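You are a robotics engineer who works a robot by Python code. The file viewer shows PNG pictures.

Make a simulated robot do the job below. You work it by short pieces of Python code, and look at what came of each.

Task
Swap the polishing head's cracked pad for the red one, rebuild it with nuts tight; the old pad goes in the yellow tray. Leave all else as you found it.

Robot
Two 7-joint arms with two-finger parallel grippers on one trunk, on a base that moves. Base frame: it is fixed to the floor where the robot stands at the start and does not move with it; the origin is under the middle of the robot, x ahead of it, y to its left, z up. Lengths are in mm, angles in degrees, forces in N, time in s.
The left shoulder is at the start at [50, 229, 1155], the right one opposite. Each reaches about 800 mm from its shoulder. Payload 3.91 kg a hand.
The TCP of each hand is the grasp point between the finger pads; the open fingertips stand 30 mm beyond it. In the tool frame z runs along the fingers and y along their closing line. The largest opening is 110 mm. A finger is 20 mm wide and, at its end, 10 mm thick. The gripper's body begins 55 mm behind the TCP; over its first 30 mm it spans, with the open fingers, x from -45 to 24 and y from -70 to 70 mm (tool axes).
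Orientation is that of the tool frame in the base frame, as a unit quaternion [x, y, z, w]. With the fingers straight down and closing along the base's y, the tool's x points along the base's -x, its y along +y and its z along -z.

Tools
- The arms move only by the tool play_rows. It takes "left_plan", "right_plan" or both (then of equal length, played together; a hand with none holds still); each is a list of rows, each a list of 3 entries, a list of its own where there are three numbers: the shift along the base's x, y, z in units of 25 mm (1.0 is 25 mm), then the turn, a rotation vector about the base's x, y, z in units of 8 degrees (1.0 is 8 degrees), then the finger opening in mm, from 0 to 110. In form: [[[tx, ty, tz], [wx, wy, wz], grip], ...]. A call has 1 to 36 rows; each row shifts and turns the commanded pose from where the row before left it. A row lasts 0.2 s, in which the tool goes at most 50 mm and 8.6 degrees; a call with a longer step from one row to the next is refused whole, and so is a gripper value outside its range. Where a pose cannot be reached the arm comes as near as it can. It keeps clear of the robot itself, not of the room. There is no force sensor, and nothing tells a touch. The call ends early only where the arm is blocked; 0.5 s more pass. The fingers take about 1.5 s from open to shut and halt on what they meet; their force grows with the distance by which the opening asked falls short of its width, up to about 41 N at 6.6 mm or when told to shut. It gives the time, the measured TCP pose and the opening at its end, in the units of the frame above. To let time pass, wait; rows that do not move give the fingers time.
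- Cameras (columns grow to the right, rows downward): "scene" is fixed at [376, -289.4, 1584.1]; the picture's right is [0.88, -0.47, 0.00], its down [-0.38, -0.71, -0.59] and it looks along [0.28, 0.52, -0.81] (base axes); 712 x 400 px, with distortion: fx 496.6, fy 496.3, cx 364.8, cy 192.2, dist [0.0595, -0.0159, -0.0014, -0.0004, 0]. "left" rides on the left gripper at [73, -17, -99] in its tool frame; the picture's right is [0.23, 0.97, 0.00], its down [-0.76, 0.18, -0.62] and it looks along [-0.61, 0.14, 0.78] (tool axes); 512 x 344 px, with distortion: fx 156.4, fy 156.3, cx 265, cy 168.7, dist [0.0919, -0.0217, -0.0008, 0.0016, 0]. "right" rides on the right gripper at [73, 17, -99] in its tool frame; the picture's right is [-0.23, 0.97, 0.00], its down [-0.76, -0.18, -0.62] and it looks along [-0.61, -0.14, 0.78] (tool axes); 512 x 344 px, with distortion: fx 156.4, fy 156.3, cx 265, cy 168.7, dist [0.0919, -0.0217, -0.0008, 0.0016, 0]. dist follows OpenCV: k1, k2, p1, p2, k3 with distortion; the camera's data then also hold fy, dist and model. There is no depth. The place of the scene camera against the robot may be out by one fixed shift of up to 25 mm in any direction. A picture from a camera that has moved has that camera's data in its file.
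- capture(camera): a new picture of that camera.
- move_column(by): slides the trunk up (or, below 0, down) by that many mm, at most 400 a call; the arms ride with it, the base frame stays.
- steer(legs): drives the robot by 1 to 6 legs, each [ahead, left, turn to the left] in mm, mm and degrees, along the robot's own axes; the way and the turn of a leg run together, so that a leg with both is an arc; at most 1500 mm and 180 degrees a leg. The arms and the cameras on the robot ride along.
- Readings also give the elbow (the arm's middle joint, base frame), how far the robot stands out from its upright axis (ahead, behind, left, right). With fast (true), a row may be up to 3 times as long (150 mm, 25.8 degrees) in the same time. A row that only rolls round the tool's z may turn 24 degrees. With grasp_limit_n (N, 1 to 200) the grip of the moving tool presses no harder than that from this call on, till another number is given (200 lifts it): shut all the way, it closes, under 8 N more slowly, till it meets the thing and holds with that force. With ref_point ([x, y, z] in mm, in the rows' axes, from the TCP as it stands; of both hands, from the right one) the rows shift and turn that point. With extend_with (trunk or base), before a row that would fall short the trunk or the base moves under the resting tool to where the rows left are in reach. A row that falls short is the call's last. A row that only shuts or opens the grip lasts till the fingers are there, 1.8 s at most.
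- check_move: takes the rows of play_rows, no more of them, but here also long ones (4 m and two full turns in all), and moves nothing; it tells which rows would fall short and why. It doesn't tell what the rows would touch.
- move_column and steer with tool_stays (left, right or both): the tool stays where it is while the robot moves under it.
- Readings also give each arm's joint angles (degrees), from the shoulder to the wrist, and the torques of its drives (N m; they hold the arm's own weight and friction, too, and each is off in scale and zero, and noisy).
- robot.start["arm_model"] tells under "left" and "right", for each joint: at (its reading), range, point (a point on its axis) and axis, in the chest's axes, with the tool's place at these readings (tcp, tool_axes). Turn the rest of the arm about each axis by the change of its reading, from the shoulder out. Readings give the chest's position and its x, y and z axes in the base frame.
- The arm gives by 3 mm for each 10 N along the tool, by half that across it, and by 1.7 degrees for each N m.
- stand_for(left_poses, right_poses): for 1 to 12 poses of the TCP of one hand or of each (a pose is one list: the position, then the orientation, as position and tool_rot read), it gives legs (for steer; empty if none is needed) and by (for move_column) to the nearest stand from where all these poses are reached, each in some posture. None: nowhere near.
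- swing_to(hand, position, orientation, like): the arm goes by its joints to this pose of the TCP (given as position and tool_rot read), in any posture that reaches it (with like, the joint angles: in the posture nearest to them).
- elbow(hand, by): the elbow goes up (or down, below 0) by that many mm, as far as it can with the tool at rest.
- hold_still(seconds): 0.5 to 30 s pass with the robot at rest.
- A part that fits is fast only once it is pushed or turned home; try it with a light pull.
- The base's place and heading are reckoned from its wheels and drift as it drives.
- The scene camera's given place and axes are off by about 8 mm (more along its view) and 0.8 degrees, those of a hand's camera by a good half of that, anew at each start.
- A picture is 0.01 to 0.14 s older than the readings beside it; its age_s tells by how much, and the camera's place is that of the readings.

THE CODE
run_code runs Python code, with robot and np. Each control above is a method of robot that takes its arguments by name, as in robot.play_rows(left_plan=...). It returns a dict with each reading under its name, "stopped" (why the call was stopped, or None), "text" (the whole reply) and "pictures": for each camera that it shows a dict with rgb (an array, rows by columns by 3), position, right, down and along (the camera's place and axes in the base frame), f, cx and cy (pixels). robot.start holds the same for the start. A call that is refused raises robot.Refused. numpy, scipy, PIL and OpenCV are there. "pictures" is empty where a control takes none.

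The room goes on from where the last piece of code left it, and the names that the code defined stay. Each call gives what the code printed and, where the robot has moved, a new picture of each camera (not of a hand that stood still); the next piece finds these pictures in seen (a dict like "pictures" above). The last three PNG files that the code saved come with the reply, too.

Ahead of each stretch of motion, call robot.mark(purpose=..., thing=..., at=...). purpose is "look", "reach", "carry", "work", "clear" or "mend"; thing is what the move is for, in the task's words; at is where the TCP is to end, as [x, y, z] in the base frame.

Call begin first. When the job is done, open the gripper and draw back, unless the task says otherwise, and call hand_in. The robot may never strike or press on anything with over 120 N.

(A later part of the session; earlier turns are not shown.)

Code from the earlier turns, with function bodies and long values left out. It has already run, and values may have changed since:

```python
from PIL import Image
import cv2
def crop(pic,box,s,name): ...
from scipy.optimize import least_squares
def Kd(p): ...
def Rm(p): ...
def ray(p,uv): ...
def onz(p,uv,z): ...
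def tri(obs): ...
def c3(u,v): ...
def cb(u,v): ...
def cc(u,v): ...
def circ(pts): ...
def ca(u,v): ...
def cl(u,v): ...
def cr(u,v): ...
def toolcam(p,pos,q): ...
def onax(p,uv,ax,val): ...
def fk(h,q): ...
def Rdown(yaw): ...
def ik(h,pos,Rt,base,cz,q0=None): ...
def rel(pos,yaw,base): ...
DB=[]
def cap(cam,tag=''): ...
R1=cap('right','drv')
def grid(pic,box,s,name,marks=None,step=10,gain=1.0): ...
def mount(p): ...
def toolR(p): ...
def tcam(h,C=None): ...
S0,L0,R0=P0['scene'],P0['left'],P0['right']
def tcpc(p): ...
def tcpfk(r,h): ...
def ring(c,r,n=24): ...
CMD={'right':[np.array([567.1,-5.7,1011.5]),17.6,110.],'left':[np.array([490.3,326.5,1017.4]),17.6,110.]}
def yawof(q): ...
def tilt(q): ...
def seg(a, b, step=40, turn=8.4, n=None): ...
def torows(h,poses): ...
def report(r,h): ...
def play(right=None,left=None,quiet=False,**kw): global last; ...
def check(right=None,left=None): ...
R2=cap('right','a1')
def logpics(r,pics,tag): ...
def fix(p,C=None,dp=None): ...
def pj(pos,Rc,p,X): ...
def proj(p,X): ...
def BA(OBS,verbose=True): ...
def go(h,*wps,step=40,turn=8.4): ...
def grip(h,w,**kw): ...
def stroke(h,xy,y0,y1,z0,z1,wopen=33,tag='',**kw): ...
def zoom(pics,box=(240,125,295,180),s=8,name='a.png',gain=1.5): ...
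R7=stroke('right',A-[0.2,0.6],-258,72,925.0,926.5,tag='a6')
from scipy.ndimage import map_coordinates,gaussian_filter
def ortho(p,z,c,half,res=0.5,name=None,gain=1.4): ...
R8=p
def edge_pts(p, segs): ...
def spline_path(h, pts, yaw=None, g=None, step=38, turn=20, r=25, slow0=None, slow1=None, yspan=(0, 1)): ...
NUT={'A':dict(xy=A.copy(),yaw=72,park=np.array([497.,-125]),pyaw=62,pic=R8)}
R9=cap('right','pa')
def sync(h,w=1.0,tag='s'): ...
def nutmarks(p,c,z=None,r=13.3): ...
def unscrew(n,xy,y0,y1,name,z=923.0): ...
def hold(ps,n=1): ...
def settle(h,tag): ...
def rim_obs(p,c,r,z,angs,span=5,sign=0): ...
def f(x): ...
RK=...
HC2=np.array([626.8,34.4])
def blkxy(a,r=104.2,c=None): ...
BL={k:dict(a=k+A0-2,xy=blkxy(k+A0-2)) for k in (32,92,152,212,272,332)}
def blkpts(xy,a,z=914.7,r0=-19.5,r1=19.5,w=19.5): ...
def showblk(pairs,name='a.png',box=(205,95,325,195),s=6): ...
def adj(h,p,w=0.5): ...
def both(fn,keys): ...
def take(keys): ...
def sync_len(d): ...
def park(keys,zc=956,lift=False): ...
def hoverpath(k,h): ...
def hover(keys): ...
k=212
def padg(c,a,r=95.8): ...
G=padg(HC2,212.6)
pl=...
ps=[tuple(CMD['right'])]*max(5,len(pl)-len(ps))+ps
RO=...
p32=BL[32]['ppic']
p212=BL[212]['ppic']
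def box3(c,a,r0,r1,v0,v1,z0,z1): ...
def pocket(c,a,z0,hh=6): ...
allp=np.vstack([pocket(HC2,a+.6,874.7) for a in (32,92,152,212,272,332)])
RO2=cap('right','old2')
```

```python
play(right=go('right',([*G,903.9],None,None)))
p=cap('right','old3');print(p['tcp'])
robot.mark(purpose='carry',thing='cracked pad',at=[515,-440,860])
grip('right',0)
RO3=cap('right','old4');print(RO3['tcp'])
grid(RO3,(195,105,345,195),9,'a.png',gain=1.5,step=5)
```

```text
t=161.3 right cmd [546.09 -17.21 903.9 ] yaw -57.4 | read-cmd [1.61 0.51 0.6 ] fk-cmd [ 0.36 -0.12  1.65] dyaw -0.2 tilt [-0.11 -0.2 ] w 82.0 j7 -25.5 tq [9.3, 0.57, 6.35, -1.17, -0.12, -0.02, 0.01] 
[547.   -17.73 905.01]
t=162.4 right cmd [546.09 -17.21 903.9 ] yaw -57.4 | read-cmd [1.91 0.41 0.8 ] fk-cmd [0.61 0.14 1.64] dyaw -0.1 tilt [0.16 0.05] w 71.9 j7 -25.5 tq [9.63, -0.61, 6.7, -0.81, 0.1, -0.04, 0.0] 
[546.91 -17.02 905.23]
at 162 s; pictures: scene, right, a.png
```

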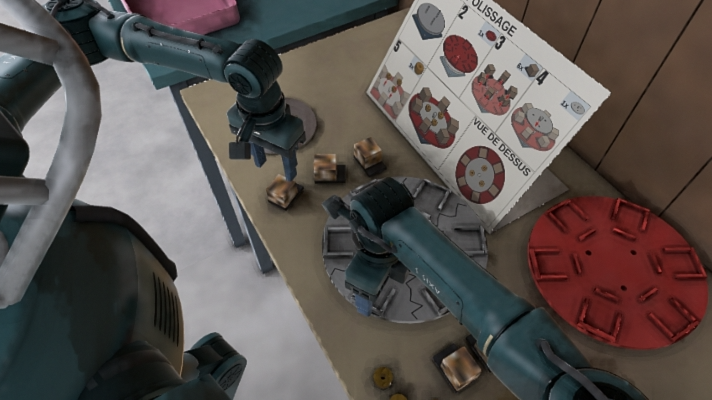

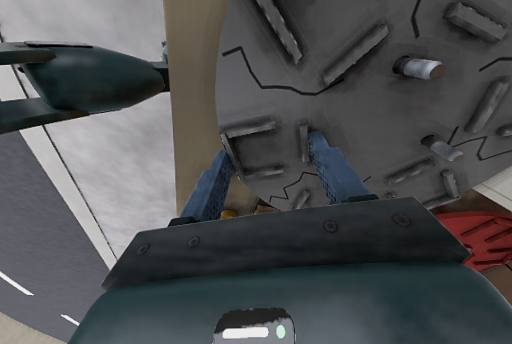

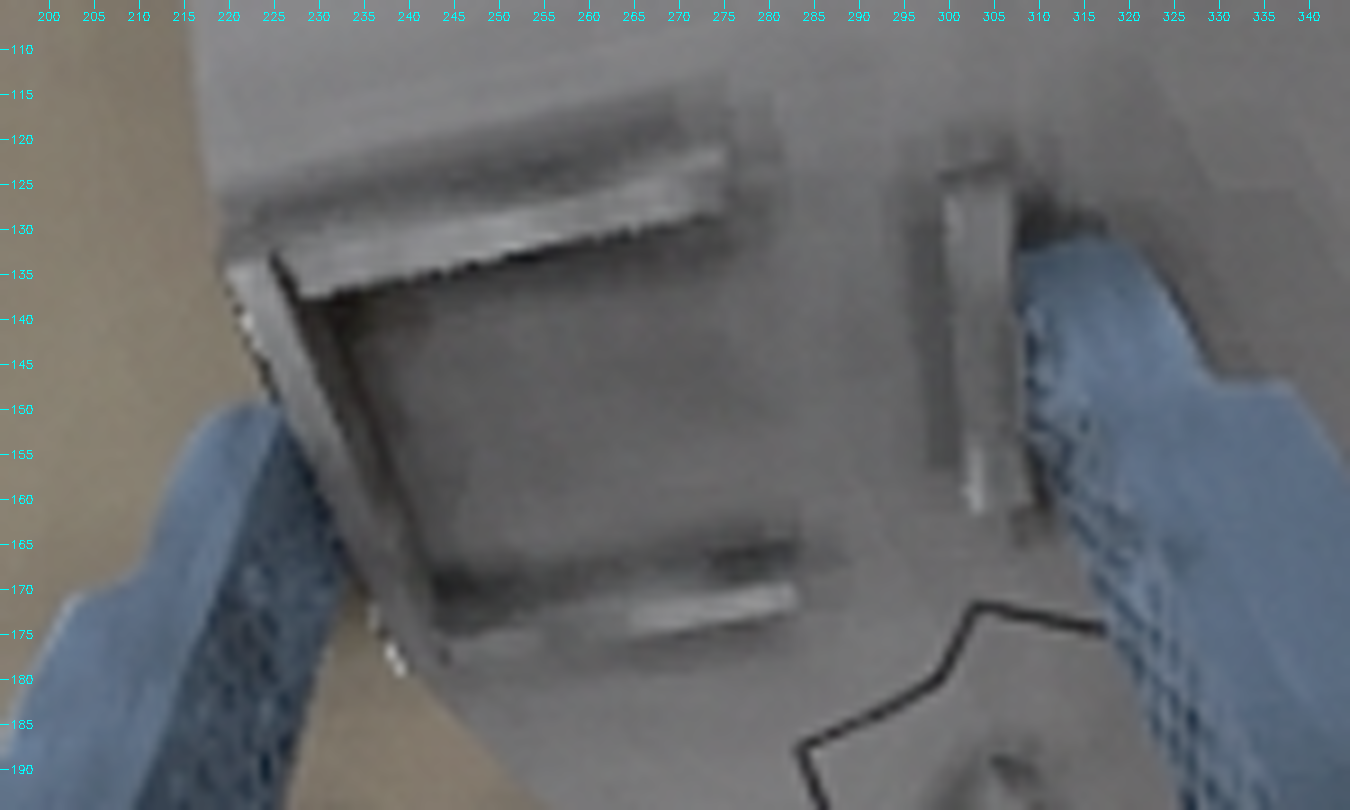

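```python
play(right=go('right',([*G,919],None,None,dict(step=3))))
RO4=cap('right','old5');print(RO4['tcp'])
Image.fromarray(np.vstack([grid(p_,(200,30,512,200),4,None,gain=1.5) for p_ in (RO3,RO4)])).save('a.png')
```

```text
t=163.9 right cmd [546.09 -17.21 919.  ] yaw -57.4 | read-cmd [ 1.41 -0.89 -2.3 ] fk-cmd [ 0.61 -0.54 -2.83] dyaw -0.1 tilt [-0.63 -0.44] w 71.9 j7 -26.2 tq [12.88, -1.34, 9.92, -0.19, -0.35, -0.17, 0.0] 
[547.29 -18.33 916.37]
at 164 s; pictures: scene, right, a.png
```

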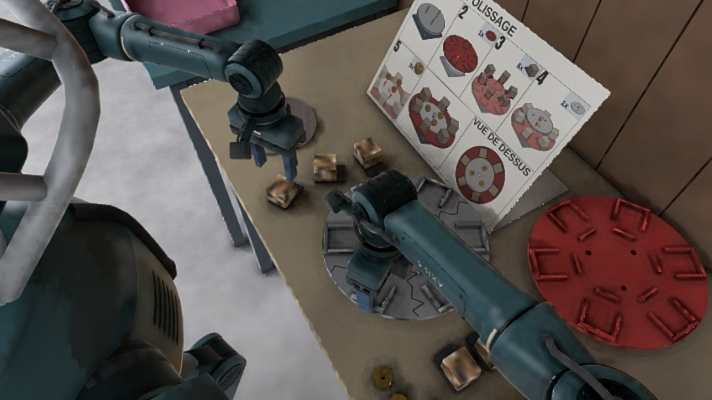

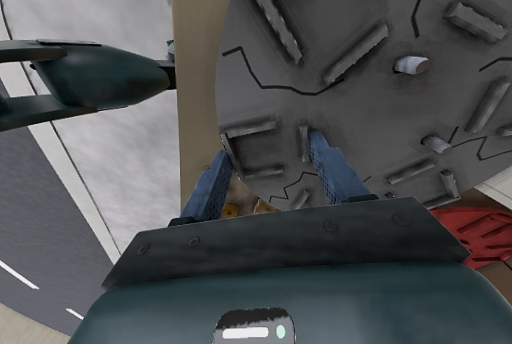

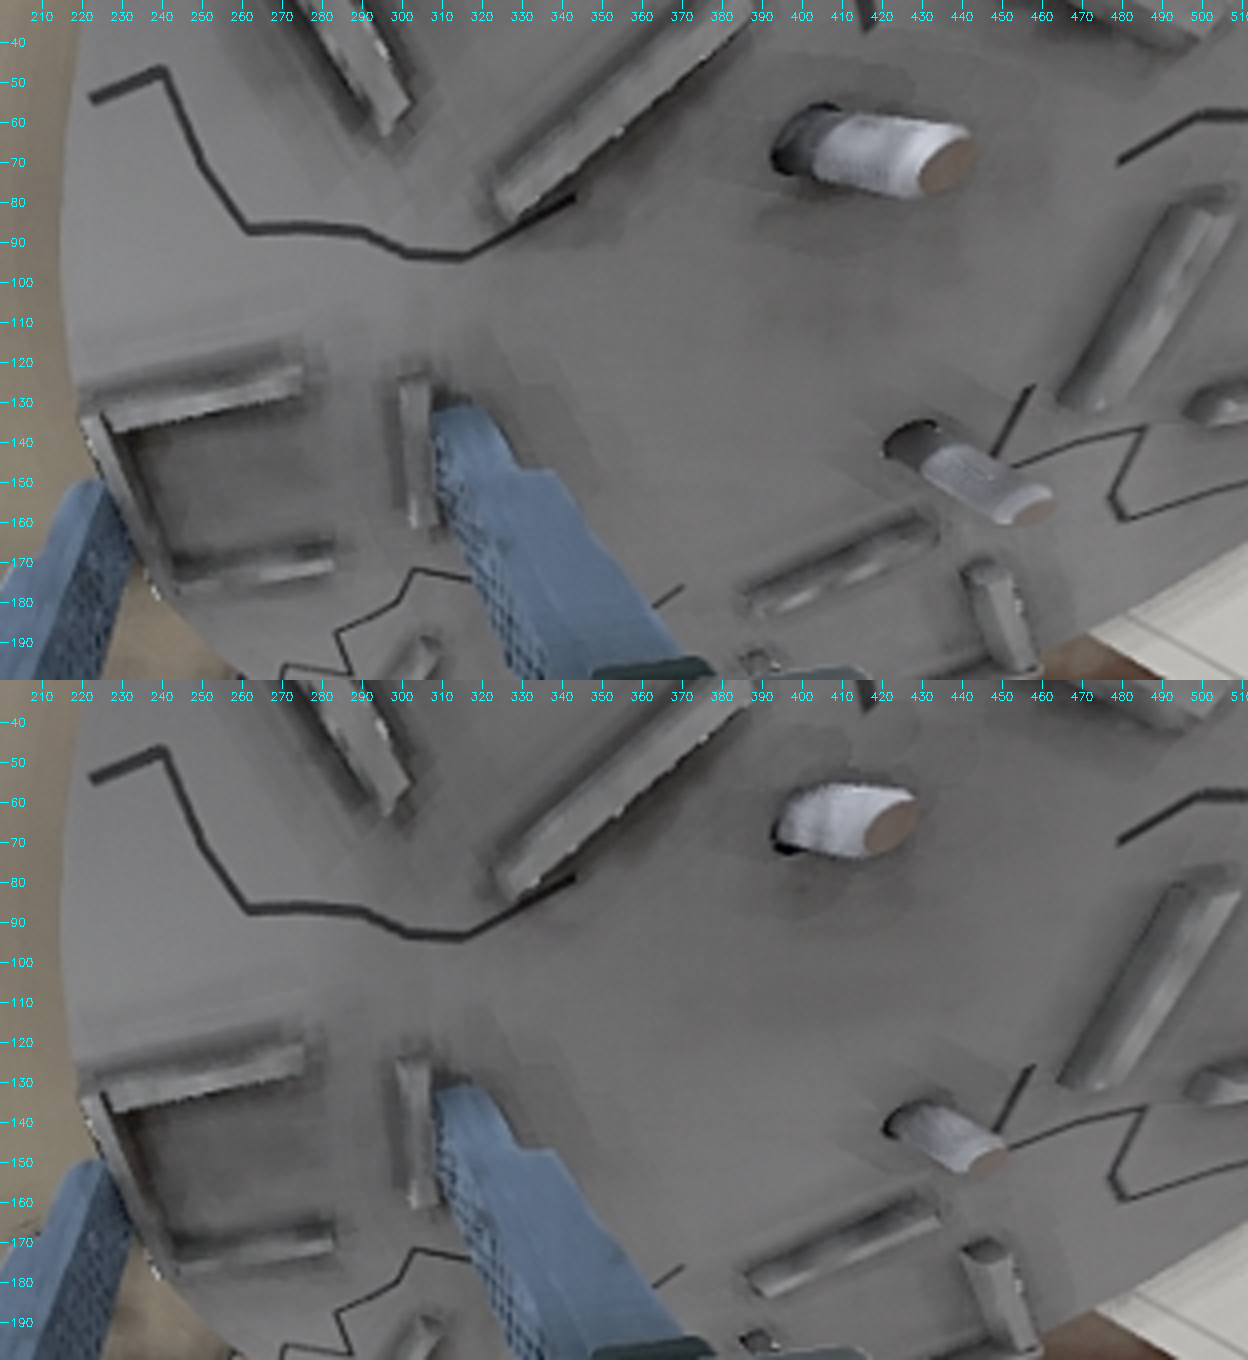

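```python
play(right=go('right',([*G,946],None,None,dict(step=4.5))))
RO5=cap('right','old6');print(RO5['tcp'])
h332=[p for p in DB if p['tag']=='h332'][0]
Image.fromarray(np.vstack([np.hstack([ortho(p_,853,(600,-400),200,1) for p_ in pr]) for pr in ((R0,R1,NUT['C']['parkpic']),(NUT['B']['parkpic'],R9,h332))])).save('a.png')
```

```text
t=166.2 right cmd [546.09 -17.21 946.  ] yaw -57.4 | read-cmd [0.61 0.91 0.2 ] fk-cmd [-0.27  1.02  0.07] dyaw -0.3 tilt [-0.15  0.21] w 71.9 j7 -25.8 tq [12.03, -0.95, 10.08, -0.83, -0.26, -0.23, -0.04] 
[545.64 -16.72 946.25]
at 166 s; pictures: scene, right, a.png
```

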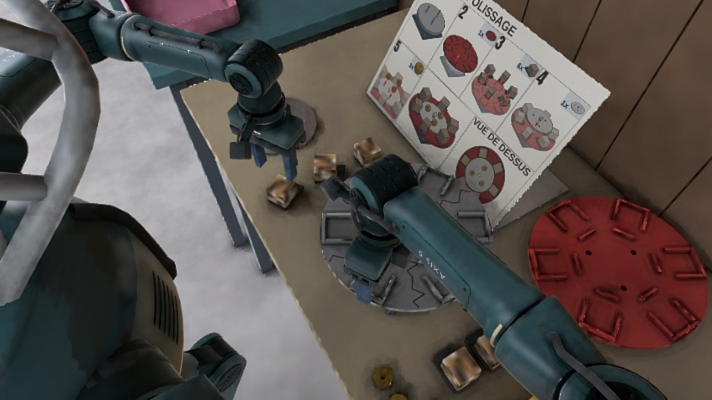

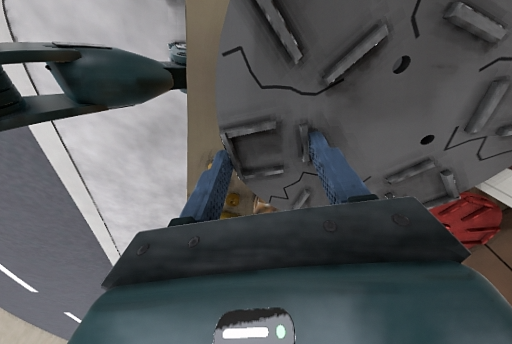

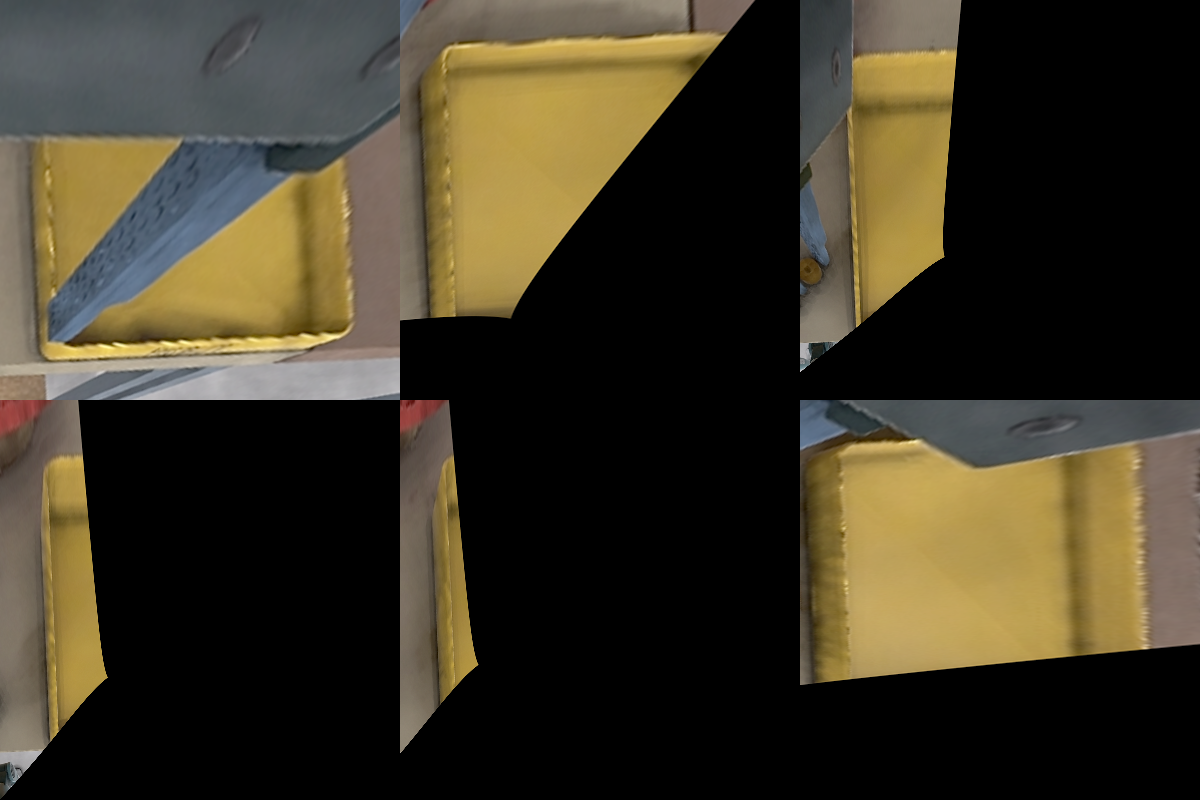

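```python
def orthog(p,z,c,half,res,step=50,gain=1.3):
    im=ortho(p,z,c,half,res,gain=gain).copy();n=im.shape[0]
    for x in range(int(np.ceil((c[0]-half)/step))*step,int(c[0]+half),step):
        r=int(round((c[0]+half-x)/res-.5));cv2.line(im,(0,r),(n,r),(0,255,255),1);cv2.putText(im,str(x),(2,r-2),0,.35,(0,0,255),1)
    for y in range(int(np.ceil((c[1]-half)/step))*step,int(c[1]+half),step):
        r=int(round((c[1]+half-y)/res-.5));cv2.line(im,(r,0),(r,n),(0,255,255),1);cv2.putText(im,str(y),(r+2,10),0,.35,(0,0,255),1)
    return im
Image.fromarray(np.vstack([np.hstack([orthog(p_,848,(610,-400),180,.6) for p_ in pr]) for pr in ((R0,R1),(NUT['C']['parkpic'],h332))])).save('a.png')
TC=np.array([610.,-404]);GT=padg(TC,212.6);print(GT)
ps=spline_path('right',[[*G,955],[*GT,955],[*GT,900]],step=28,slow0=6,slow1=5,r=40)
check(right=ps+go('right',([*GT,858],None,None))[-1:])
```

```text
[ 529.29 -455.61]
every row is in reach
at 166 s; pictures: scene, a.png
```

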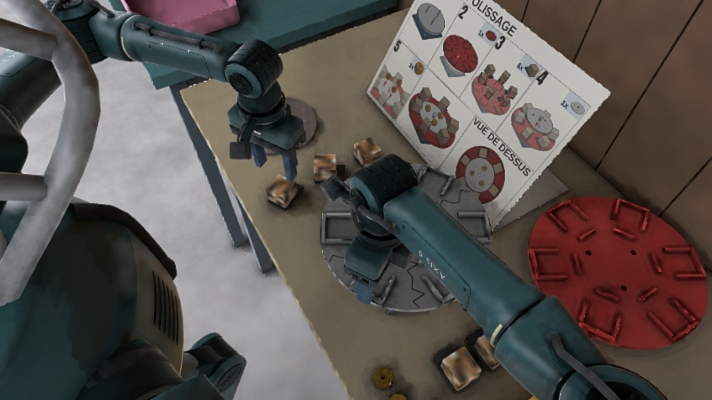

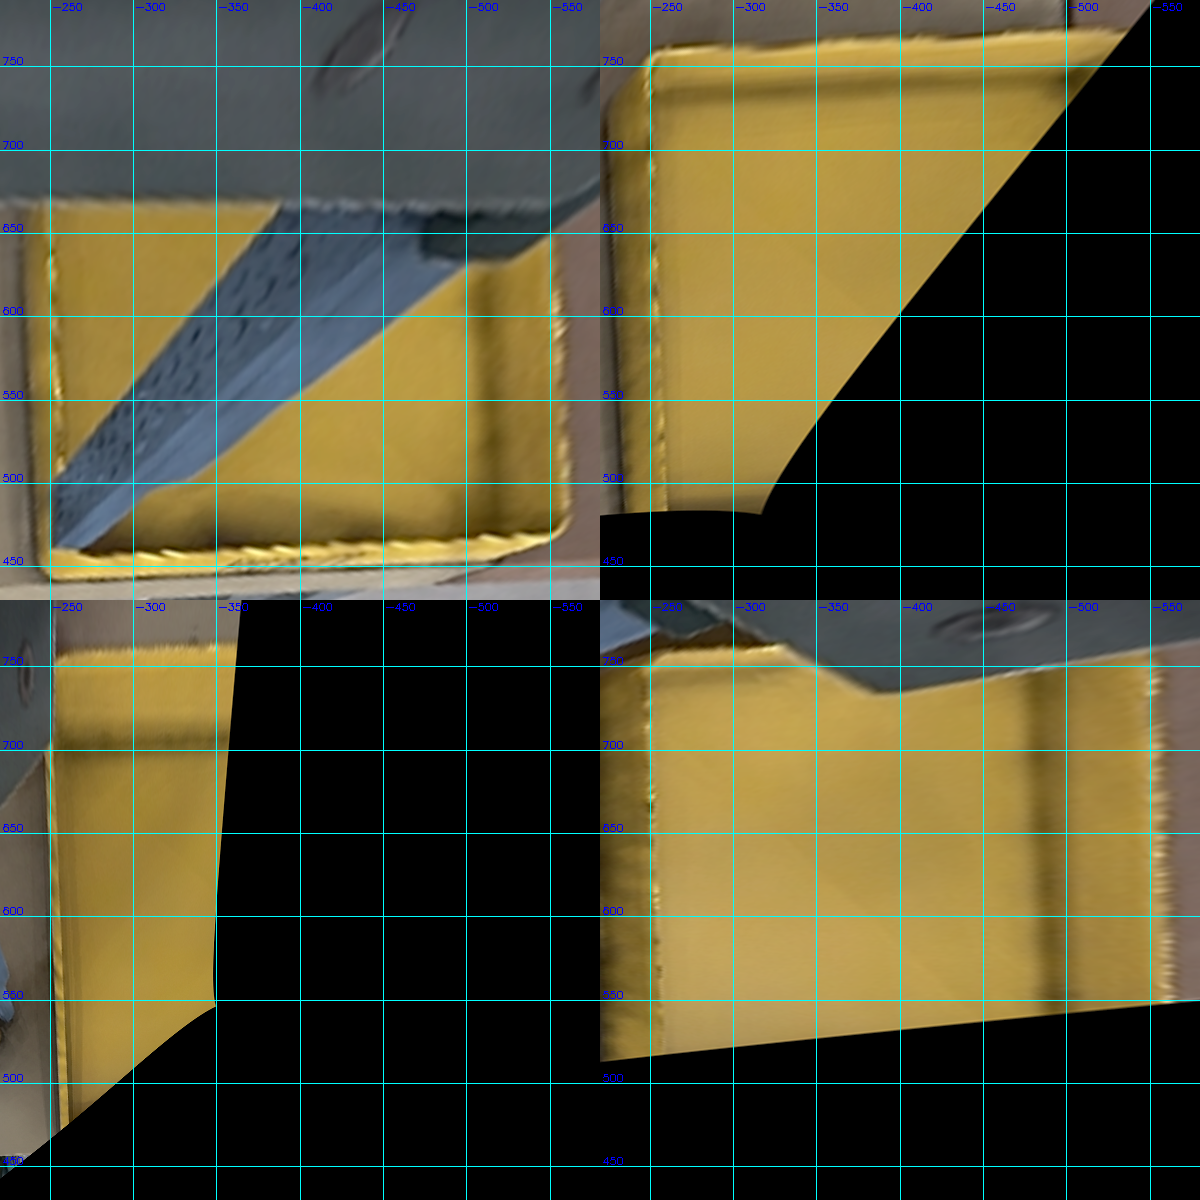

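```python
TC=np.array([612.,-404.5]);GT=padg(TC,212.6)
robot.mark(purpose='carry',thing='cracked pad',at=[*GT,860])
play(right=spline_path('right',[[*G,955],[*GT,955],[*GT,897]],step=28,slow0=6,slow1=5,r=40))
RT=settle('right','tray1')
Image.fromarray(np.hstack([orthog(RT,z,(590,-380),170,.55) for z in (848,866)])).save('a.png')
```

```text
t=170.7 right cmd [ 531.29 -456.11  897.  ] yaw -57.4 | read-cmd [ 0.61  2.41 -0.6 ] fk-cmd [ 1.34  2.54 -1.29] dyaw -0.2 tilt [ 0.05 -0.16] w 71.9 j7 -104.5 tq [3.25, -1.97, 9.77, 0.29, 0.3, -0.58, -0.03] 
tray1 pose [ 533.04 -453.48  895.9 ] off [ 1.75  2.63 -1.1 ]
at 171 s; pictures: scene, right, a.png
```

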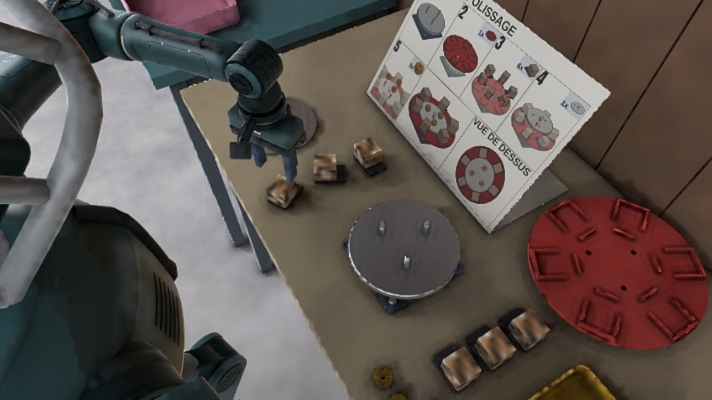

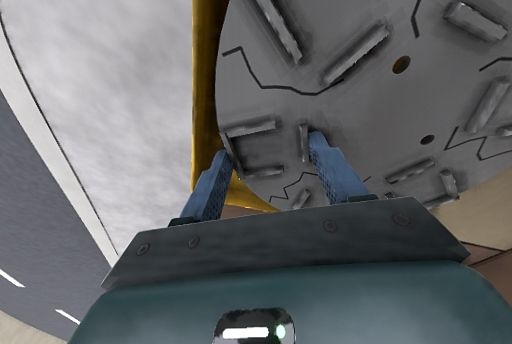

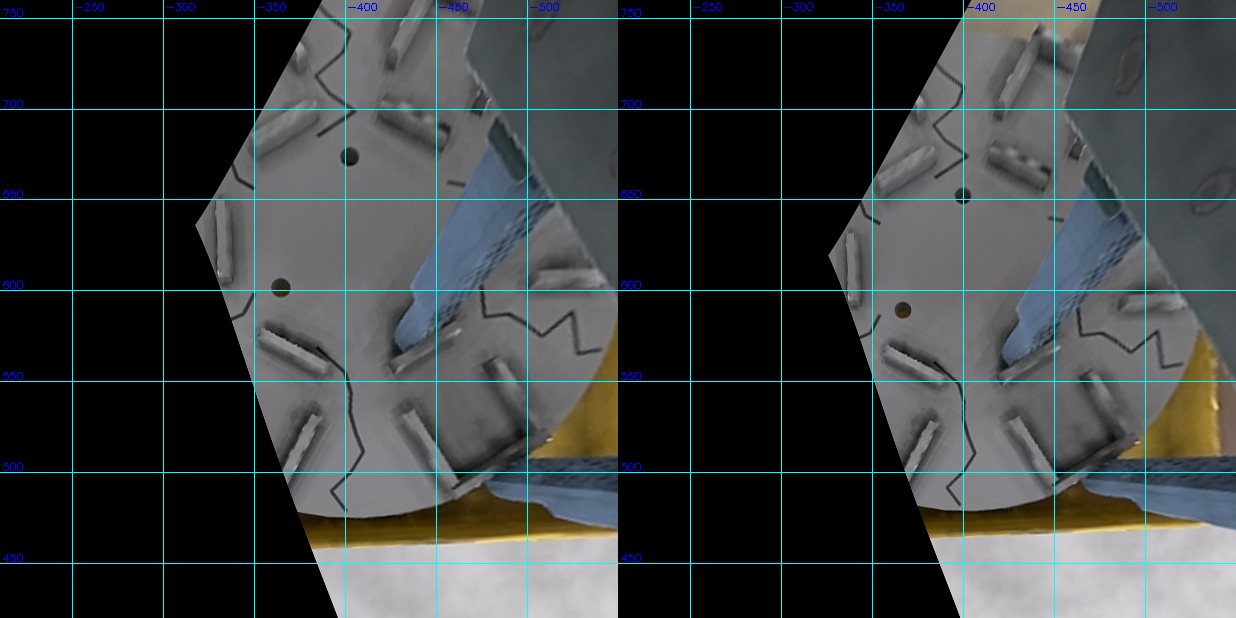

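```python
GT2=GT+[-0.5,-1.5]
play(right=spline_path('right',[[*GT2,859.5]],step=10,slow1=2.5))
RT2=cap('right','tray2');print(RT2['tcp'])
```

```text
t=171.9 right cmd [ 530.79 -457.61  859.5 ] yaw -57.4 | read-cmd [1.21 0.91 1.5 ] fk-cmd [2.   1.21 1.94] dyaw -0.2 tilt [ 0.26 -0.01] w 71.9 j7 -104.6 tq [2.58, -0.93, 6.54, 0.33, 0.63, -0.49, -0.29] 
[ 532.54 -456.87  861.23]
at 172 s; pictures: scene, right
```

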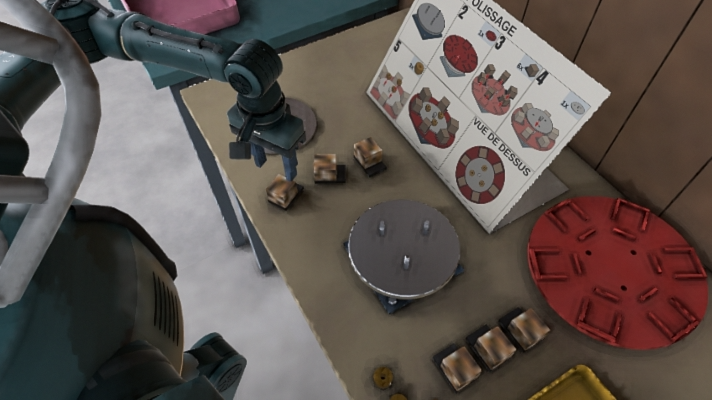

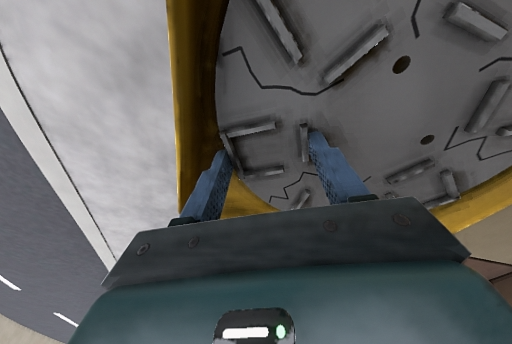

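```python
robot.mark(purpose='clear',thing='cracked pad',at=[*GT2,930])
play(right=[(np.array([*GT2,861.0]),-57.4,81)])
def pic(tag,cam='right'): return [p for p in DB if p['tag']==tag and p['cam']==cam][-1]
views=[RK,pic('h272'),NUT['C']['pic'],pic('h32'),p32,S0]
Image.fromarray(np.vstack([np.hstack([orthog(p_,860,(900,-160),150,.65) for p_ in pr]) for pr in (views[:3],views[3:])])).save('a.png')
```

```text
t=172.7 right cmd [ 530.79 -457.61  861.  ] yaw -57.4 | read-cmd [1.61 2.01 0.4 ] fk-cmd [1.97 2.18 0.18] dyaw -0.2 tilt [0.16 0.05] w 81.0 j7 -104.2 tq [1.73, -0.72, 5.97, -0.12, 0.25, 0.13, -0.09]
at 173 s; pictures: scene, right, a.png
```

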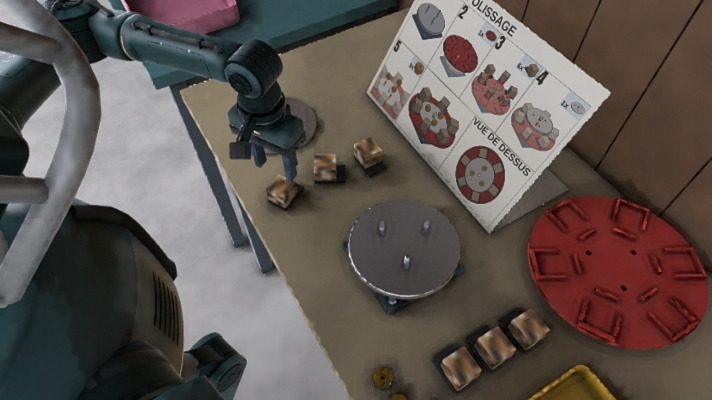

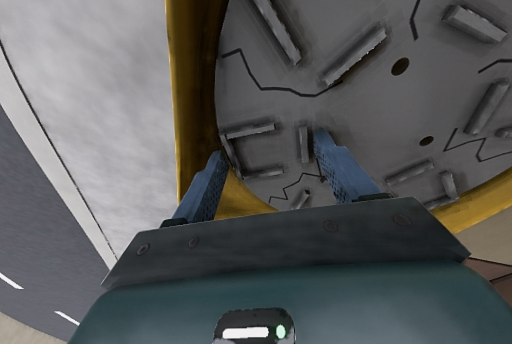

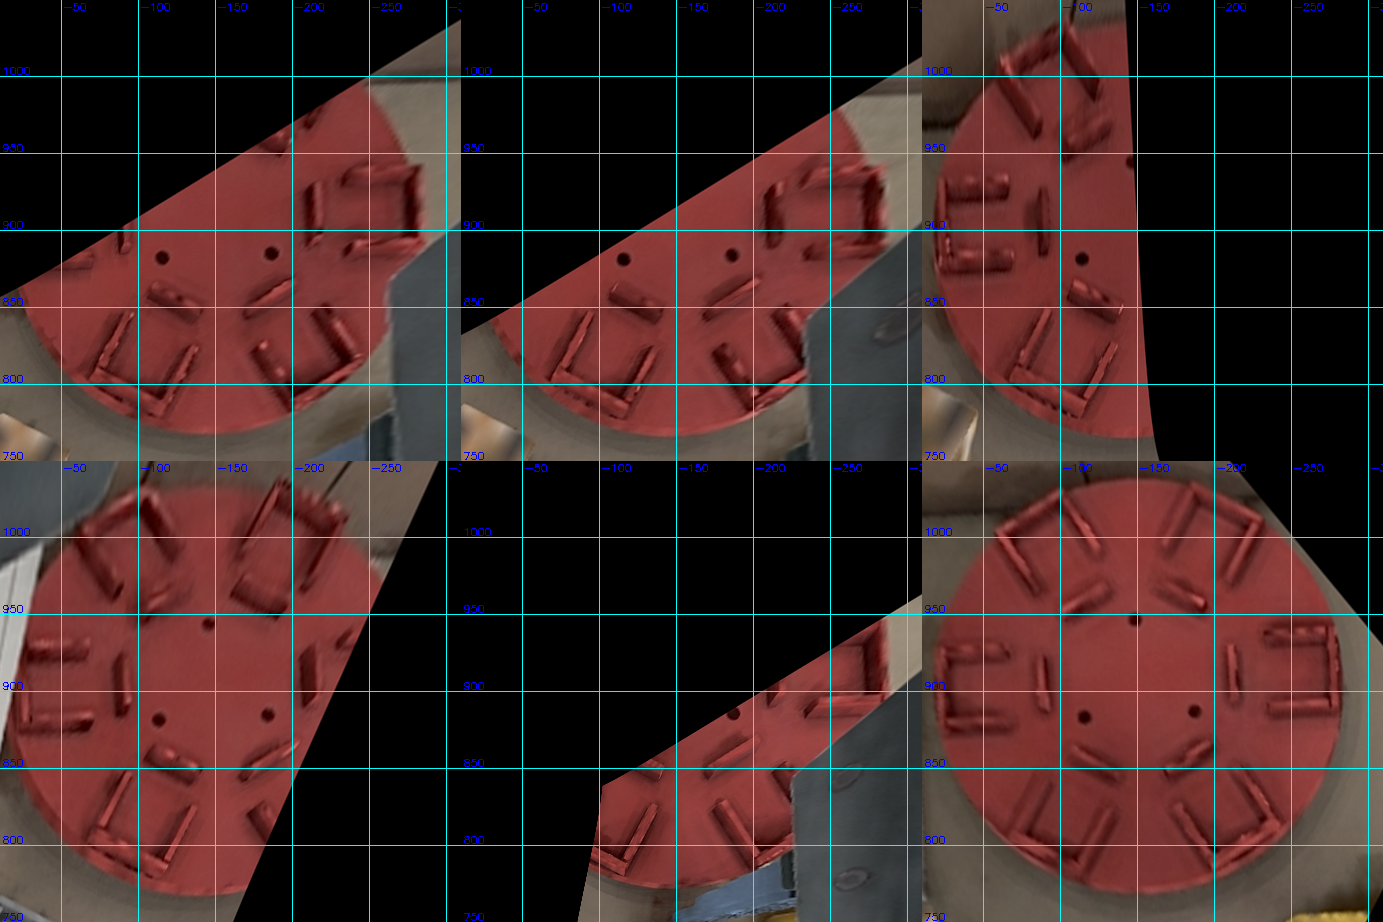

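```python
def darkblob(p,X,rad=9):
    f=fix(p);im=ortho(p,X[2],X[:2],rad,.25,gain=1).astype(float).mean(2)
    if (im==0).mean()>0.05: return None
    bg=np.percentile(im,75);lo=im.min();w=np.clip((bg-im)/(bg-lo)-.35,0,.3)
    n=im.shape[0];a=(np.arange(n)-n/2+.5)*.25
    W=np.array([X[0]-(w.sum(1)@a)/w.sum(),X[1]-(w.sum(0)@a)/w.sum(),X[2]])
    return proj(f,W)[0]
RH={}
for n,X in dict(A=(885,-185.5,860),B=(882,-114.5,860),C=(944,-145.5,860)).items():
    ob=[(fix(p_),darkblob(p_,np.array(X,float))) for p_ in views+[R7,R8,R2]];ob=[o for o in ob if o[1] is not None]
    RH[n]=tri(ob);print(n,RH[n])
h=np.array([RH[n][0] for n in 'ABC']);print(h.mean(0),[np.linalg.norm(h[i]-h[i-1]) for i in range(3)],[np.degrees(np.arctan2(*(x-h.mean(0))[1::-1])) for x in h])
```

```text
A (array([ 887.1 , -187.8 ,  858.25]), [0.5, 1.0, 0.7, 1.0])
B (array([ 884.19, -115.78,  858.1 ]), [0.9, 0.3, 0.5, 0.3, 0.5, 0.6, 1.0])
C (array([ 947.86, -148.55,  857.87]), [0.4, 0.4])
[ 906.38 -150.71  858.08] [np.float64(72.34054915237267), np.float64(72.07592300834007), np.float64(71.60629068281109)] [np.float64(-117.47476890913671), np.float64(122.42972451676604), np.float64(2.9832546366294954)]
at 173 s; pictures: none, as the robot has not moved
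```

```python
RC=np.array([906.4,-150.7]);GR=padg(RC,212.6);print(GR)
ps=spline_path('right',[[*GT2,935],[*GR,935],[*GR,906]],g=83,step=36,slow0=8,slow1=4,r=30)
check(right=ps+go('right',([*GR,887],None,None))[-1:])
robot.mark(purpose='reach',thing='red pad',at=[*GR,888.5])
play(right=ps)
RR=settle('right','red1')
redp=np.vstack([pocket(RC,a+.6,858.1) for a in (32,92,152,212,272,332)])
grid(RR,(195,95,345,195),9,'a.png',proj(fix(RR),redp),gain=1.5,step=5)
```

```text
[ 825.69 -202.31]
every row is in reach
t=177.0 right cmd [ 825.69 -202.31  906.  ] yaw -57.4 | read-cmd [ 1.51 -0.49  1.1 ] fk-cmd [ 1.51  0.15 -0.2 ] dyaw -0.1 tilt [ 0.1  -0.06] w 82.1 j7 -94.0 tq [13.39, 0.28, 6.1, -0.93, 0.19, -0.06, 0.03] 
red1 pose [ 826.92 -202.72  906.73] off [ 1.23 -0.41  0.73]
at 177 s; pictures: scene, right, a.png
```

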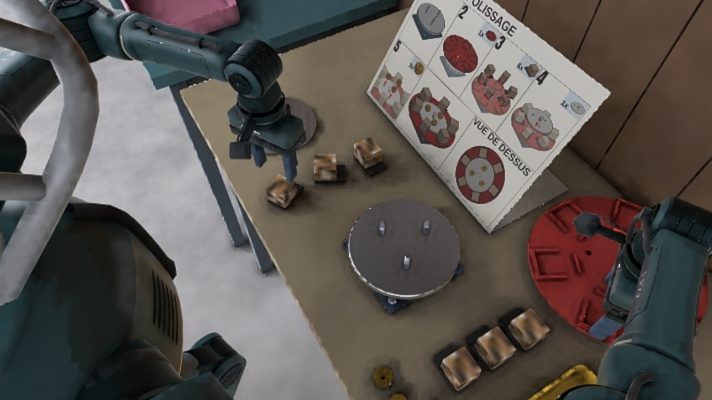

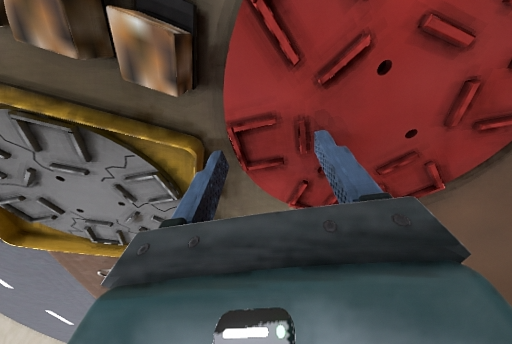

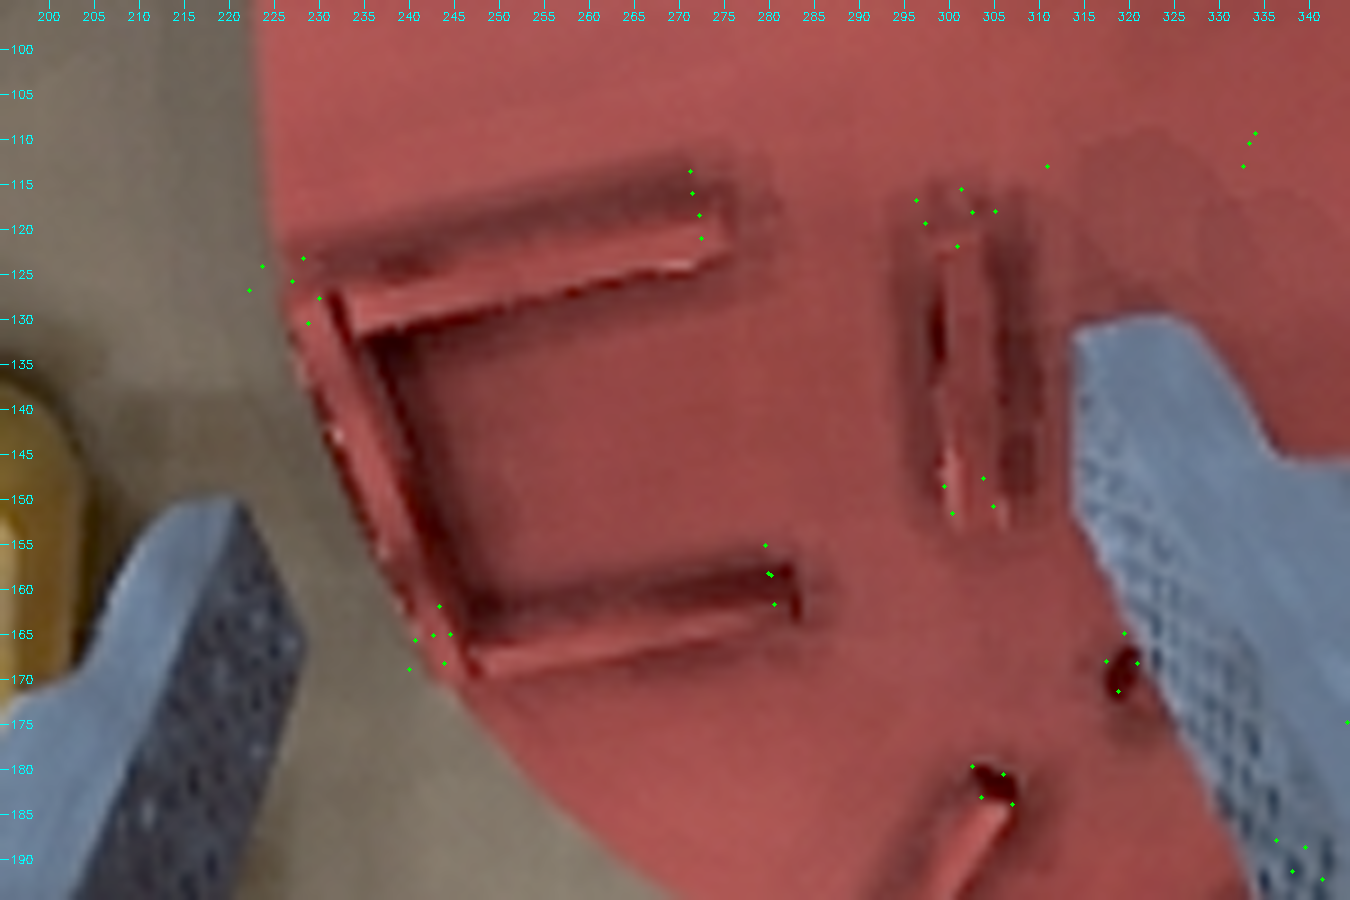

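```python
def over(p,z,c,half,res,polys,gain=1.5):
    im=ortho(p,z,c,half,res,gain=gain).copy()
    for P_ in polys:
        q=np.array([[(c[1]+half-w[1])/res-.5,(c[0]+half-w[0])/res-.5] for w in P_])
        cv2.polylines(im,[np.round(q*16).astype(np.int32)],True,(0,255,0),1,cv2.LINE_AA,4)
    return im
def padpolys(c,a0,holes=True):
    o=[]
    for a in range(30,360,60):
        for b in ((60,65,-17.5,17.5),(127,132,-25.5,25.5),(84,127,20.5,25.5),(84,127,-25.5,-20.5)):
            o.append(box3(c,a+a0,*b,0,0)[[0,1,3,2],:2])
    if holes:
        for a in (0,120,240): o.append(ring([*blkxy(a+a0,41.6,c),0],5,16)[:,:2])
    return o
Image.fromarray(np.hstack([over(RR,864,RC-[30,15],110,1/3,padpolys(RC,2.6,False)),over(RO,880.5,HC2-[30,15],110,1/3,padpolys(HC2,2.6,False))])).save('a.png')
for n in 'BC':
    uv=darkblob(RR,RH[n][0]);print(n,uv,onz(fix(RR),uv,858.1),RH[n][0])
    print(tri([(fix(p_),darkblob(p_,RH[n][0])) for p_ in (RR,pic('h32'),S0)]))
print(RR['tcp_read'],RR['tcp_fk'],RR['tcp_c'])
```

```text
B [383.9   67.26] [ 886.14 -118.71  858.1 ] [ 884.19 -115.78  858.1 ]
(array([ 885.91, -116.83,  856.97]), [2.0, 0.4, 1.8])
C [410.69 133.41] [ 949.55 -151.86  858.1 ] [ 947.86 -148.55  857.87]
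(array([ 948.56, -149.81,  857.9 ]), [2.1, 0.9, 1.5])
[ 827.2 -202.8  907.1] [ 827.2  -202.16  905.8 ] [ 826.73 -202.88  906.91]
at 177 s; pictures: a.png
```

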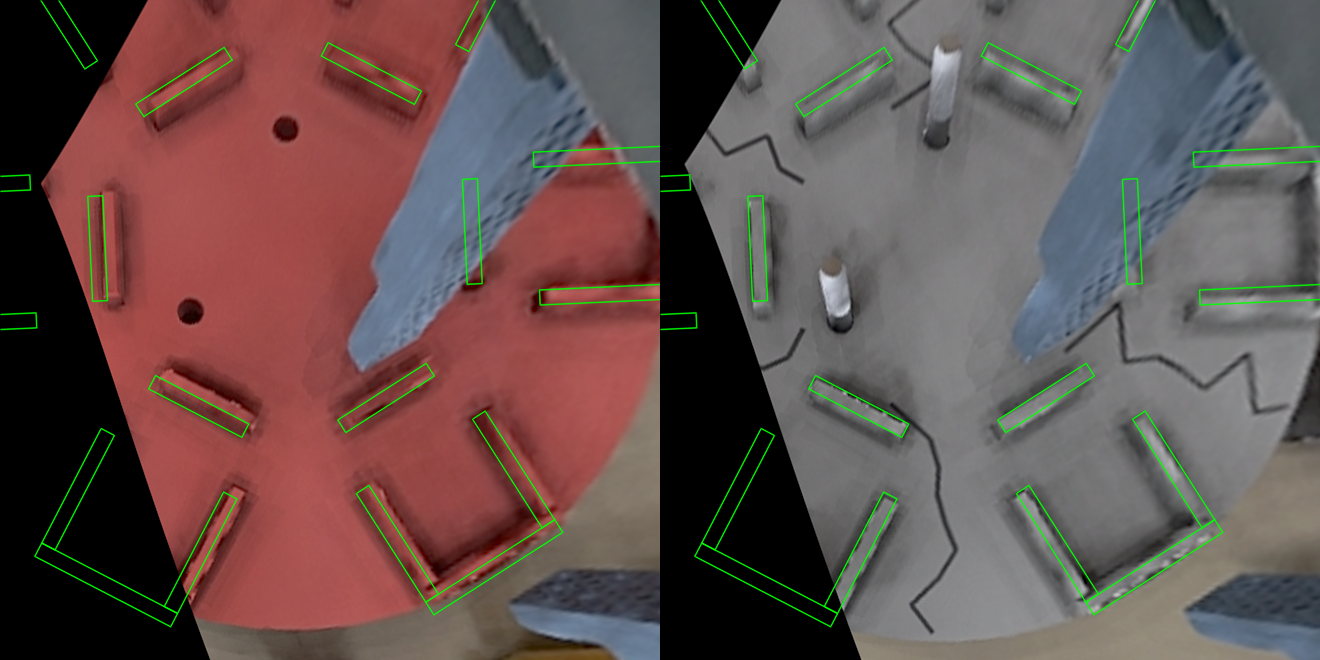

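```python
def rim_obs2(f,rgb,c,r,z,angs,span=5,vmax=200):
    im=rgb.astype(float);out=[]
    for a in angs:
        d=np.array([np.cos(np.radians(a)),np.sin(np.radians(a)),0]);t=np.linspace(-span,span,81)
        uv=proj(f,np.array([c[0],c[1],z])+np.outer(r+t,d))
        if (uv<1).any() or (uv[:,0]>510).any() or (uv[:,1]>vmax).any(): continue
        pr=np.array([map_coordinates(im[...,k],[uv[:,1],uv[:,0]],order=1) for k in range(3)])
        g=np.linalg.norm(np.gradient(gaussian_filter(pr,(0,2)),axis=1),axis=0);k=g[3:-3].argmax()+3
        out.append(uv[k])
    return out
def fitpad(p,c,z,a0=2.6,R=None,holes='BC',angs=None,show=False):
    f=fix(p);angs=angs if angs is not None else list(range(168,200,3))+list(range(228,250,3))+list(range(-14,16,3))
    rim=rim_obs2(f,p['rgb'],c,134,z,angs,vmax=215)
    ho={n:darkblob(p,np.array([*blkxy(a0+dict(C=0,B=120,A=240)[n],41.6,c),z])) for n in holes}
    def F(x):
        rr=R or x[4]
        e=[np.linalg.norm(onz(f,uv,x[2])[:2]-x[:2])-rr for uv in rim]
        for n,uv in ho.items(): e+=list(3*(onz(f,uv,x[2])[:2]-blkxy(x[3]+dict(C=0,B=120,A=240)[n],41.6,x[:2])))
        return np.r_[e,1e-3*(x[4]-134)]
    s=least_squares(F,[*c,z,a0,134],loss='cauchy',f_scale=.5)
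    print(p['tag'],s.x,'res',np.round(s.fun,1))
    return s.x
x=fitpad(RO5,HC2+RO5['tcp'][:2]-RO3['tcp'][:2],874.7+RO5['tcp'][2]-RO3['tcp'][2]);print(x[:3]-RO5['tcp'],padg(x[:2],x[3]+210)-RO5['tcp'][:2])
x=fitpad(RR,RC+[2,-3],857);print(x[:3]-RR['tcp'],padg(x[:2],x[3]+210))
```

```text
old6 [622.87  35.21 915.96   2.53 131.69] res [-0.3 -0.  -5.  -0.3 -0.2  0.1  0.1 -0.9 -2.5  0.   0.   3.7  0.4  0.7
  3.5  4.9  1.2  0.   9.1 -0.1  2.3 -0.1 -0.1  7.4  0.2 -0.2  0.1 -0. ]
[ 77.24  51.93 -30.3 ] [-3.53  0.41]
red1 [ 909.01 -153.74  857.12    2.39  133.62] res [ 0.2 -0.  -0.  -0.2 -0.  -0.2 -0.   0.3 -0.2  0.2  0.2  0.3 -0.2  0.
 -0.  -0.4  0.2 -0.1  0.5 -0.4  0.8 -0.2  0.1  0.3  0.7 -0.3 -0.3  0.1
 -0.   0.   0.  -0. ]
[ 82.09  48.98 -49.6 ] [ 828.11 -205.06]
at 177 s; pictures: none, as the robot has not moved
```

```python
RC=np.array([909.0,-153.7]);GR=np.array([828.1,-205.1])
adj('right',RR,.6)
play(right=spline_path('right',[[*GR,896],[*GR,887.6]],step=7,slow1=2))
RR2=cap('right','red2');print(RR2['tcp'])
x=fitpad(RR2,RC,857);print(x[:3]-RR2['tcp'],padg(x[:2],x[3]+210)-RR2['tcp'][:2])
Image.fromarray(np.vstack([grid(p_,(195,105,345,195),7,None,gain=1.5) for p_ in (pic('old3'),RR2)])).save('a.png')
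```

```text
t=178.0 right cmd [ 828.1 -205.1  887.6] yaw -57.4 | read-cmd [-0.1  0.5  0. ] fk-cmd [0.52 1.08 0.04] dyaw -0.2 tilt [0.16 0.05] w 81.9 j7 -94.9 tq [11.53, -0.49, 5.86, -1.27, 0.11, -0.24, -0.07] 
[ 828.86 -204.81  887.44]
red2 [ 910.04 -153.55  856.46    2.39  133.83] res [-0.2  0.  -0.3  0.1  0.1 -0.3  0.2  0.4  0.2  0.5  0.3 -0.2 -0.1  0.1
 -0.  -0.3 -0.2 -0.1 -1.5  0.3  0.5 -0.2 -0.3  0.  -0.1  0.1  0.  -0. ]
[ 81.17  51.25 -30.99] [ 0.27 -0.06]
at 178 s; pictures: scene, right, a.png
```

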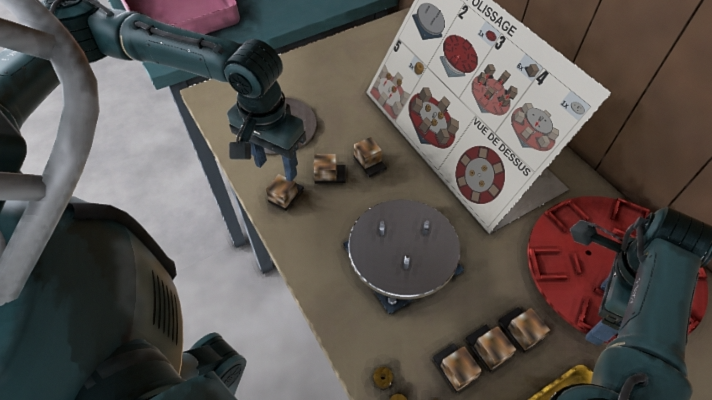

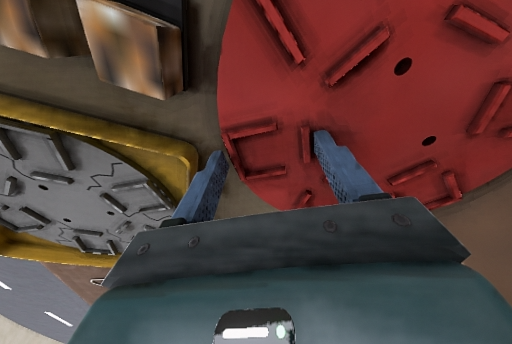

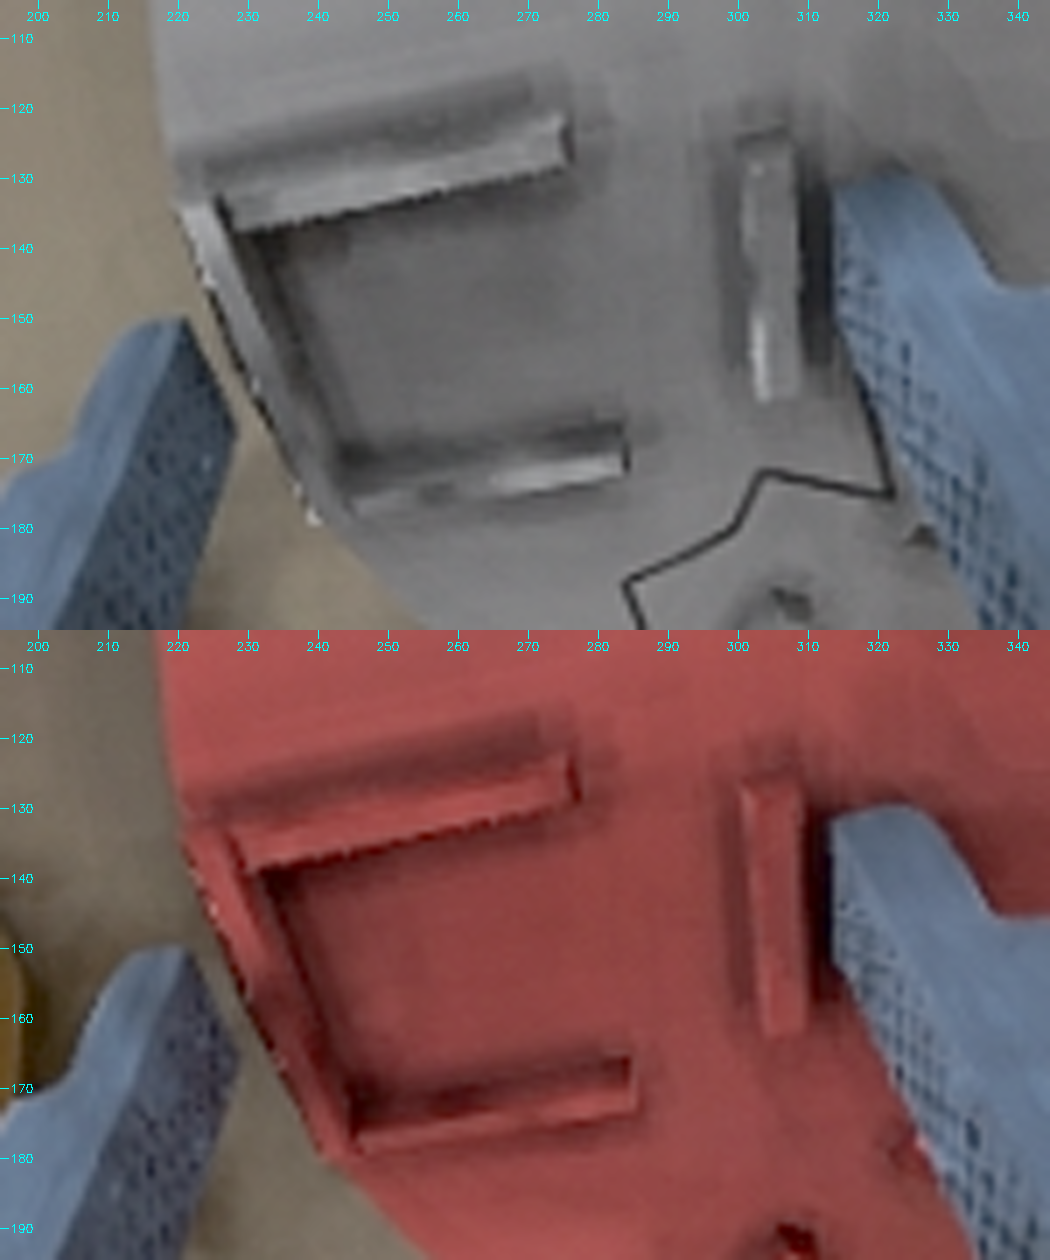

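```python
robot.mark(purpose='carry',thing='red pad',at=[546.5,-17.2,905])
play(right=[(np.array([*GR,888.0]),-57.4,0)])
RR3=cap('right','red3')
play(right=spline_path('right',[[*GR,915]],step=9,slow0=3,slow1=6))
RR4=settle('right','red4')
Image.fromarray(np.vstack([grid(p_,(200,30,512,200),4,None,gain=1.5) for p_ in (RO5,RR4)])).save('a.png')
```

```text
t=179.3 right cmd [ 828.1 -205.1  888. ] yaw -57.4 | read-cmd [-0.4  0.7 -0.1] fk-cmd [-0.35  1.   -0.67] dyaw -0.1 tilt [ 0.1  -0.06] w 71.9 j7 -94.9 tq [11.66, 0.54, 5.48, -1.27, 0.23, 0.13, -0.01] 
t=181.5 right cmd [ 828.1 -205.1  915. ] yaw -57.4 | read-cmd [ 0.5 -0.5 -1.1] fk-cmd [-0.62 -1.51 -1.03] dyaw -0.1 tilt [-0.1   0.06] w 71.8 j7 -94.0 tq [15.58, -0.98, 8.7, -1.71, 0.22, -0.44, -0.06] 
red4 pose [ 827.75 -206.66  913.54] off [-0.35 -1.56 -1.46]
at 182 s; pictures: scene, right, a.png
```

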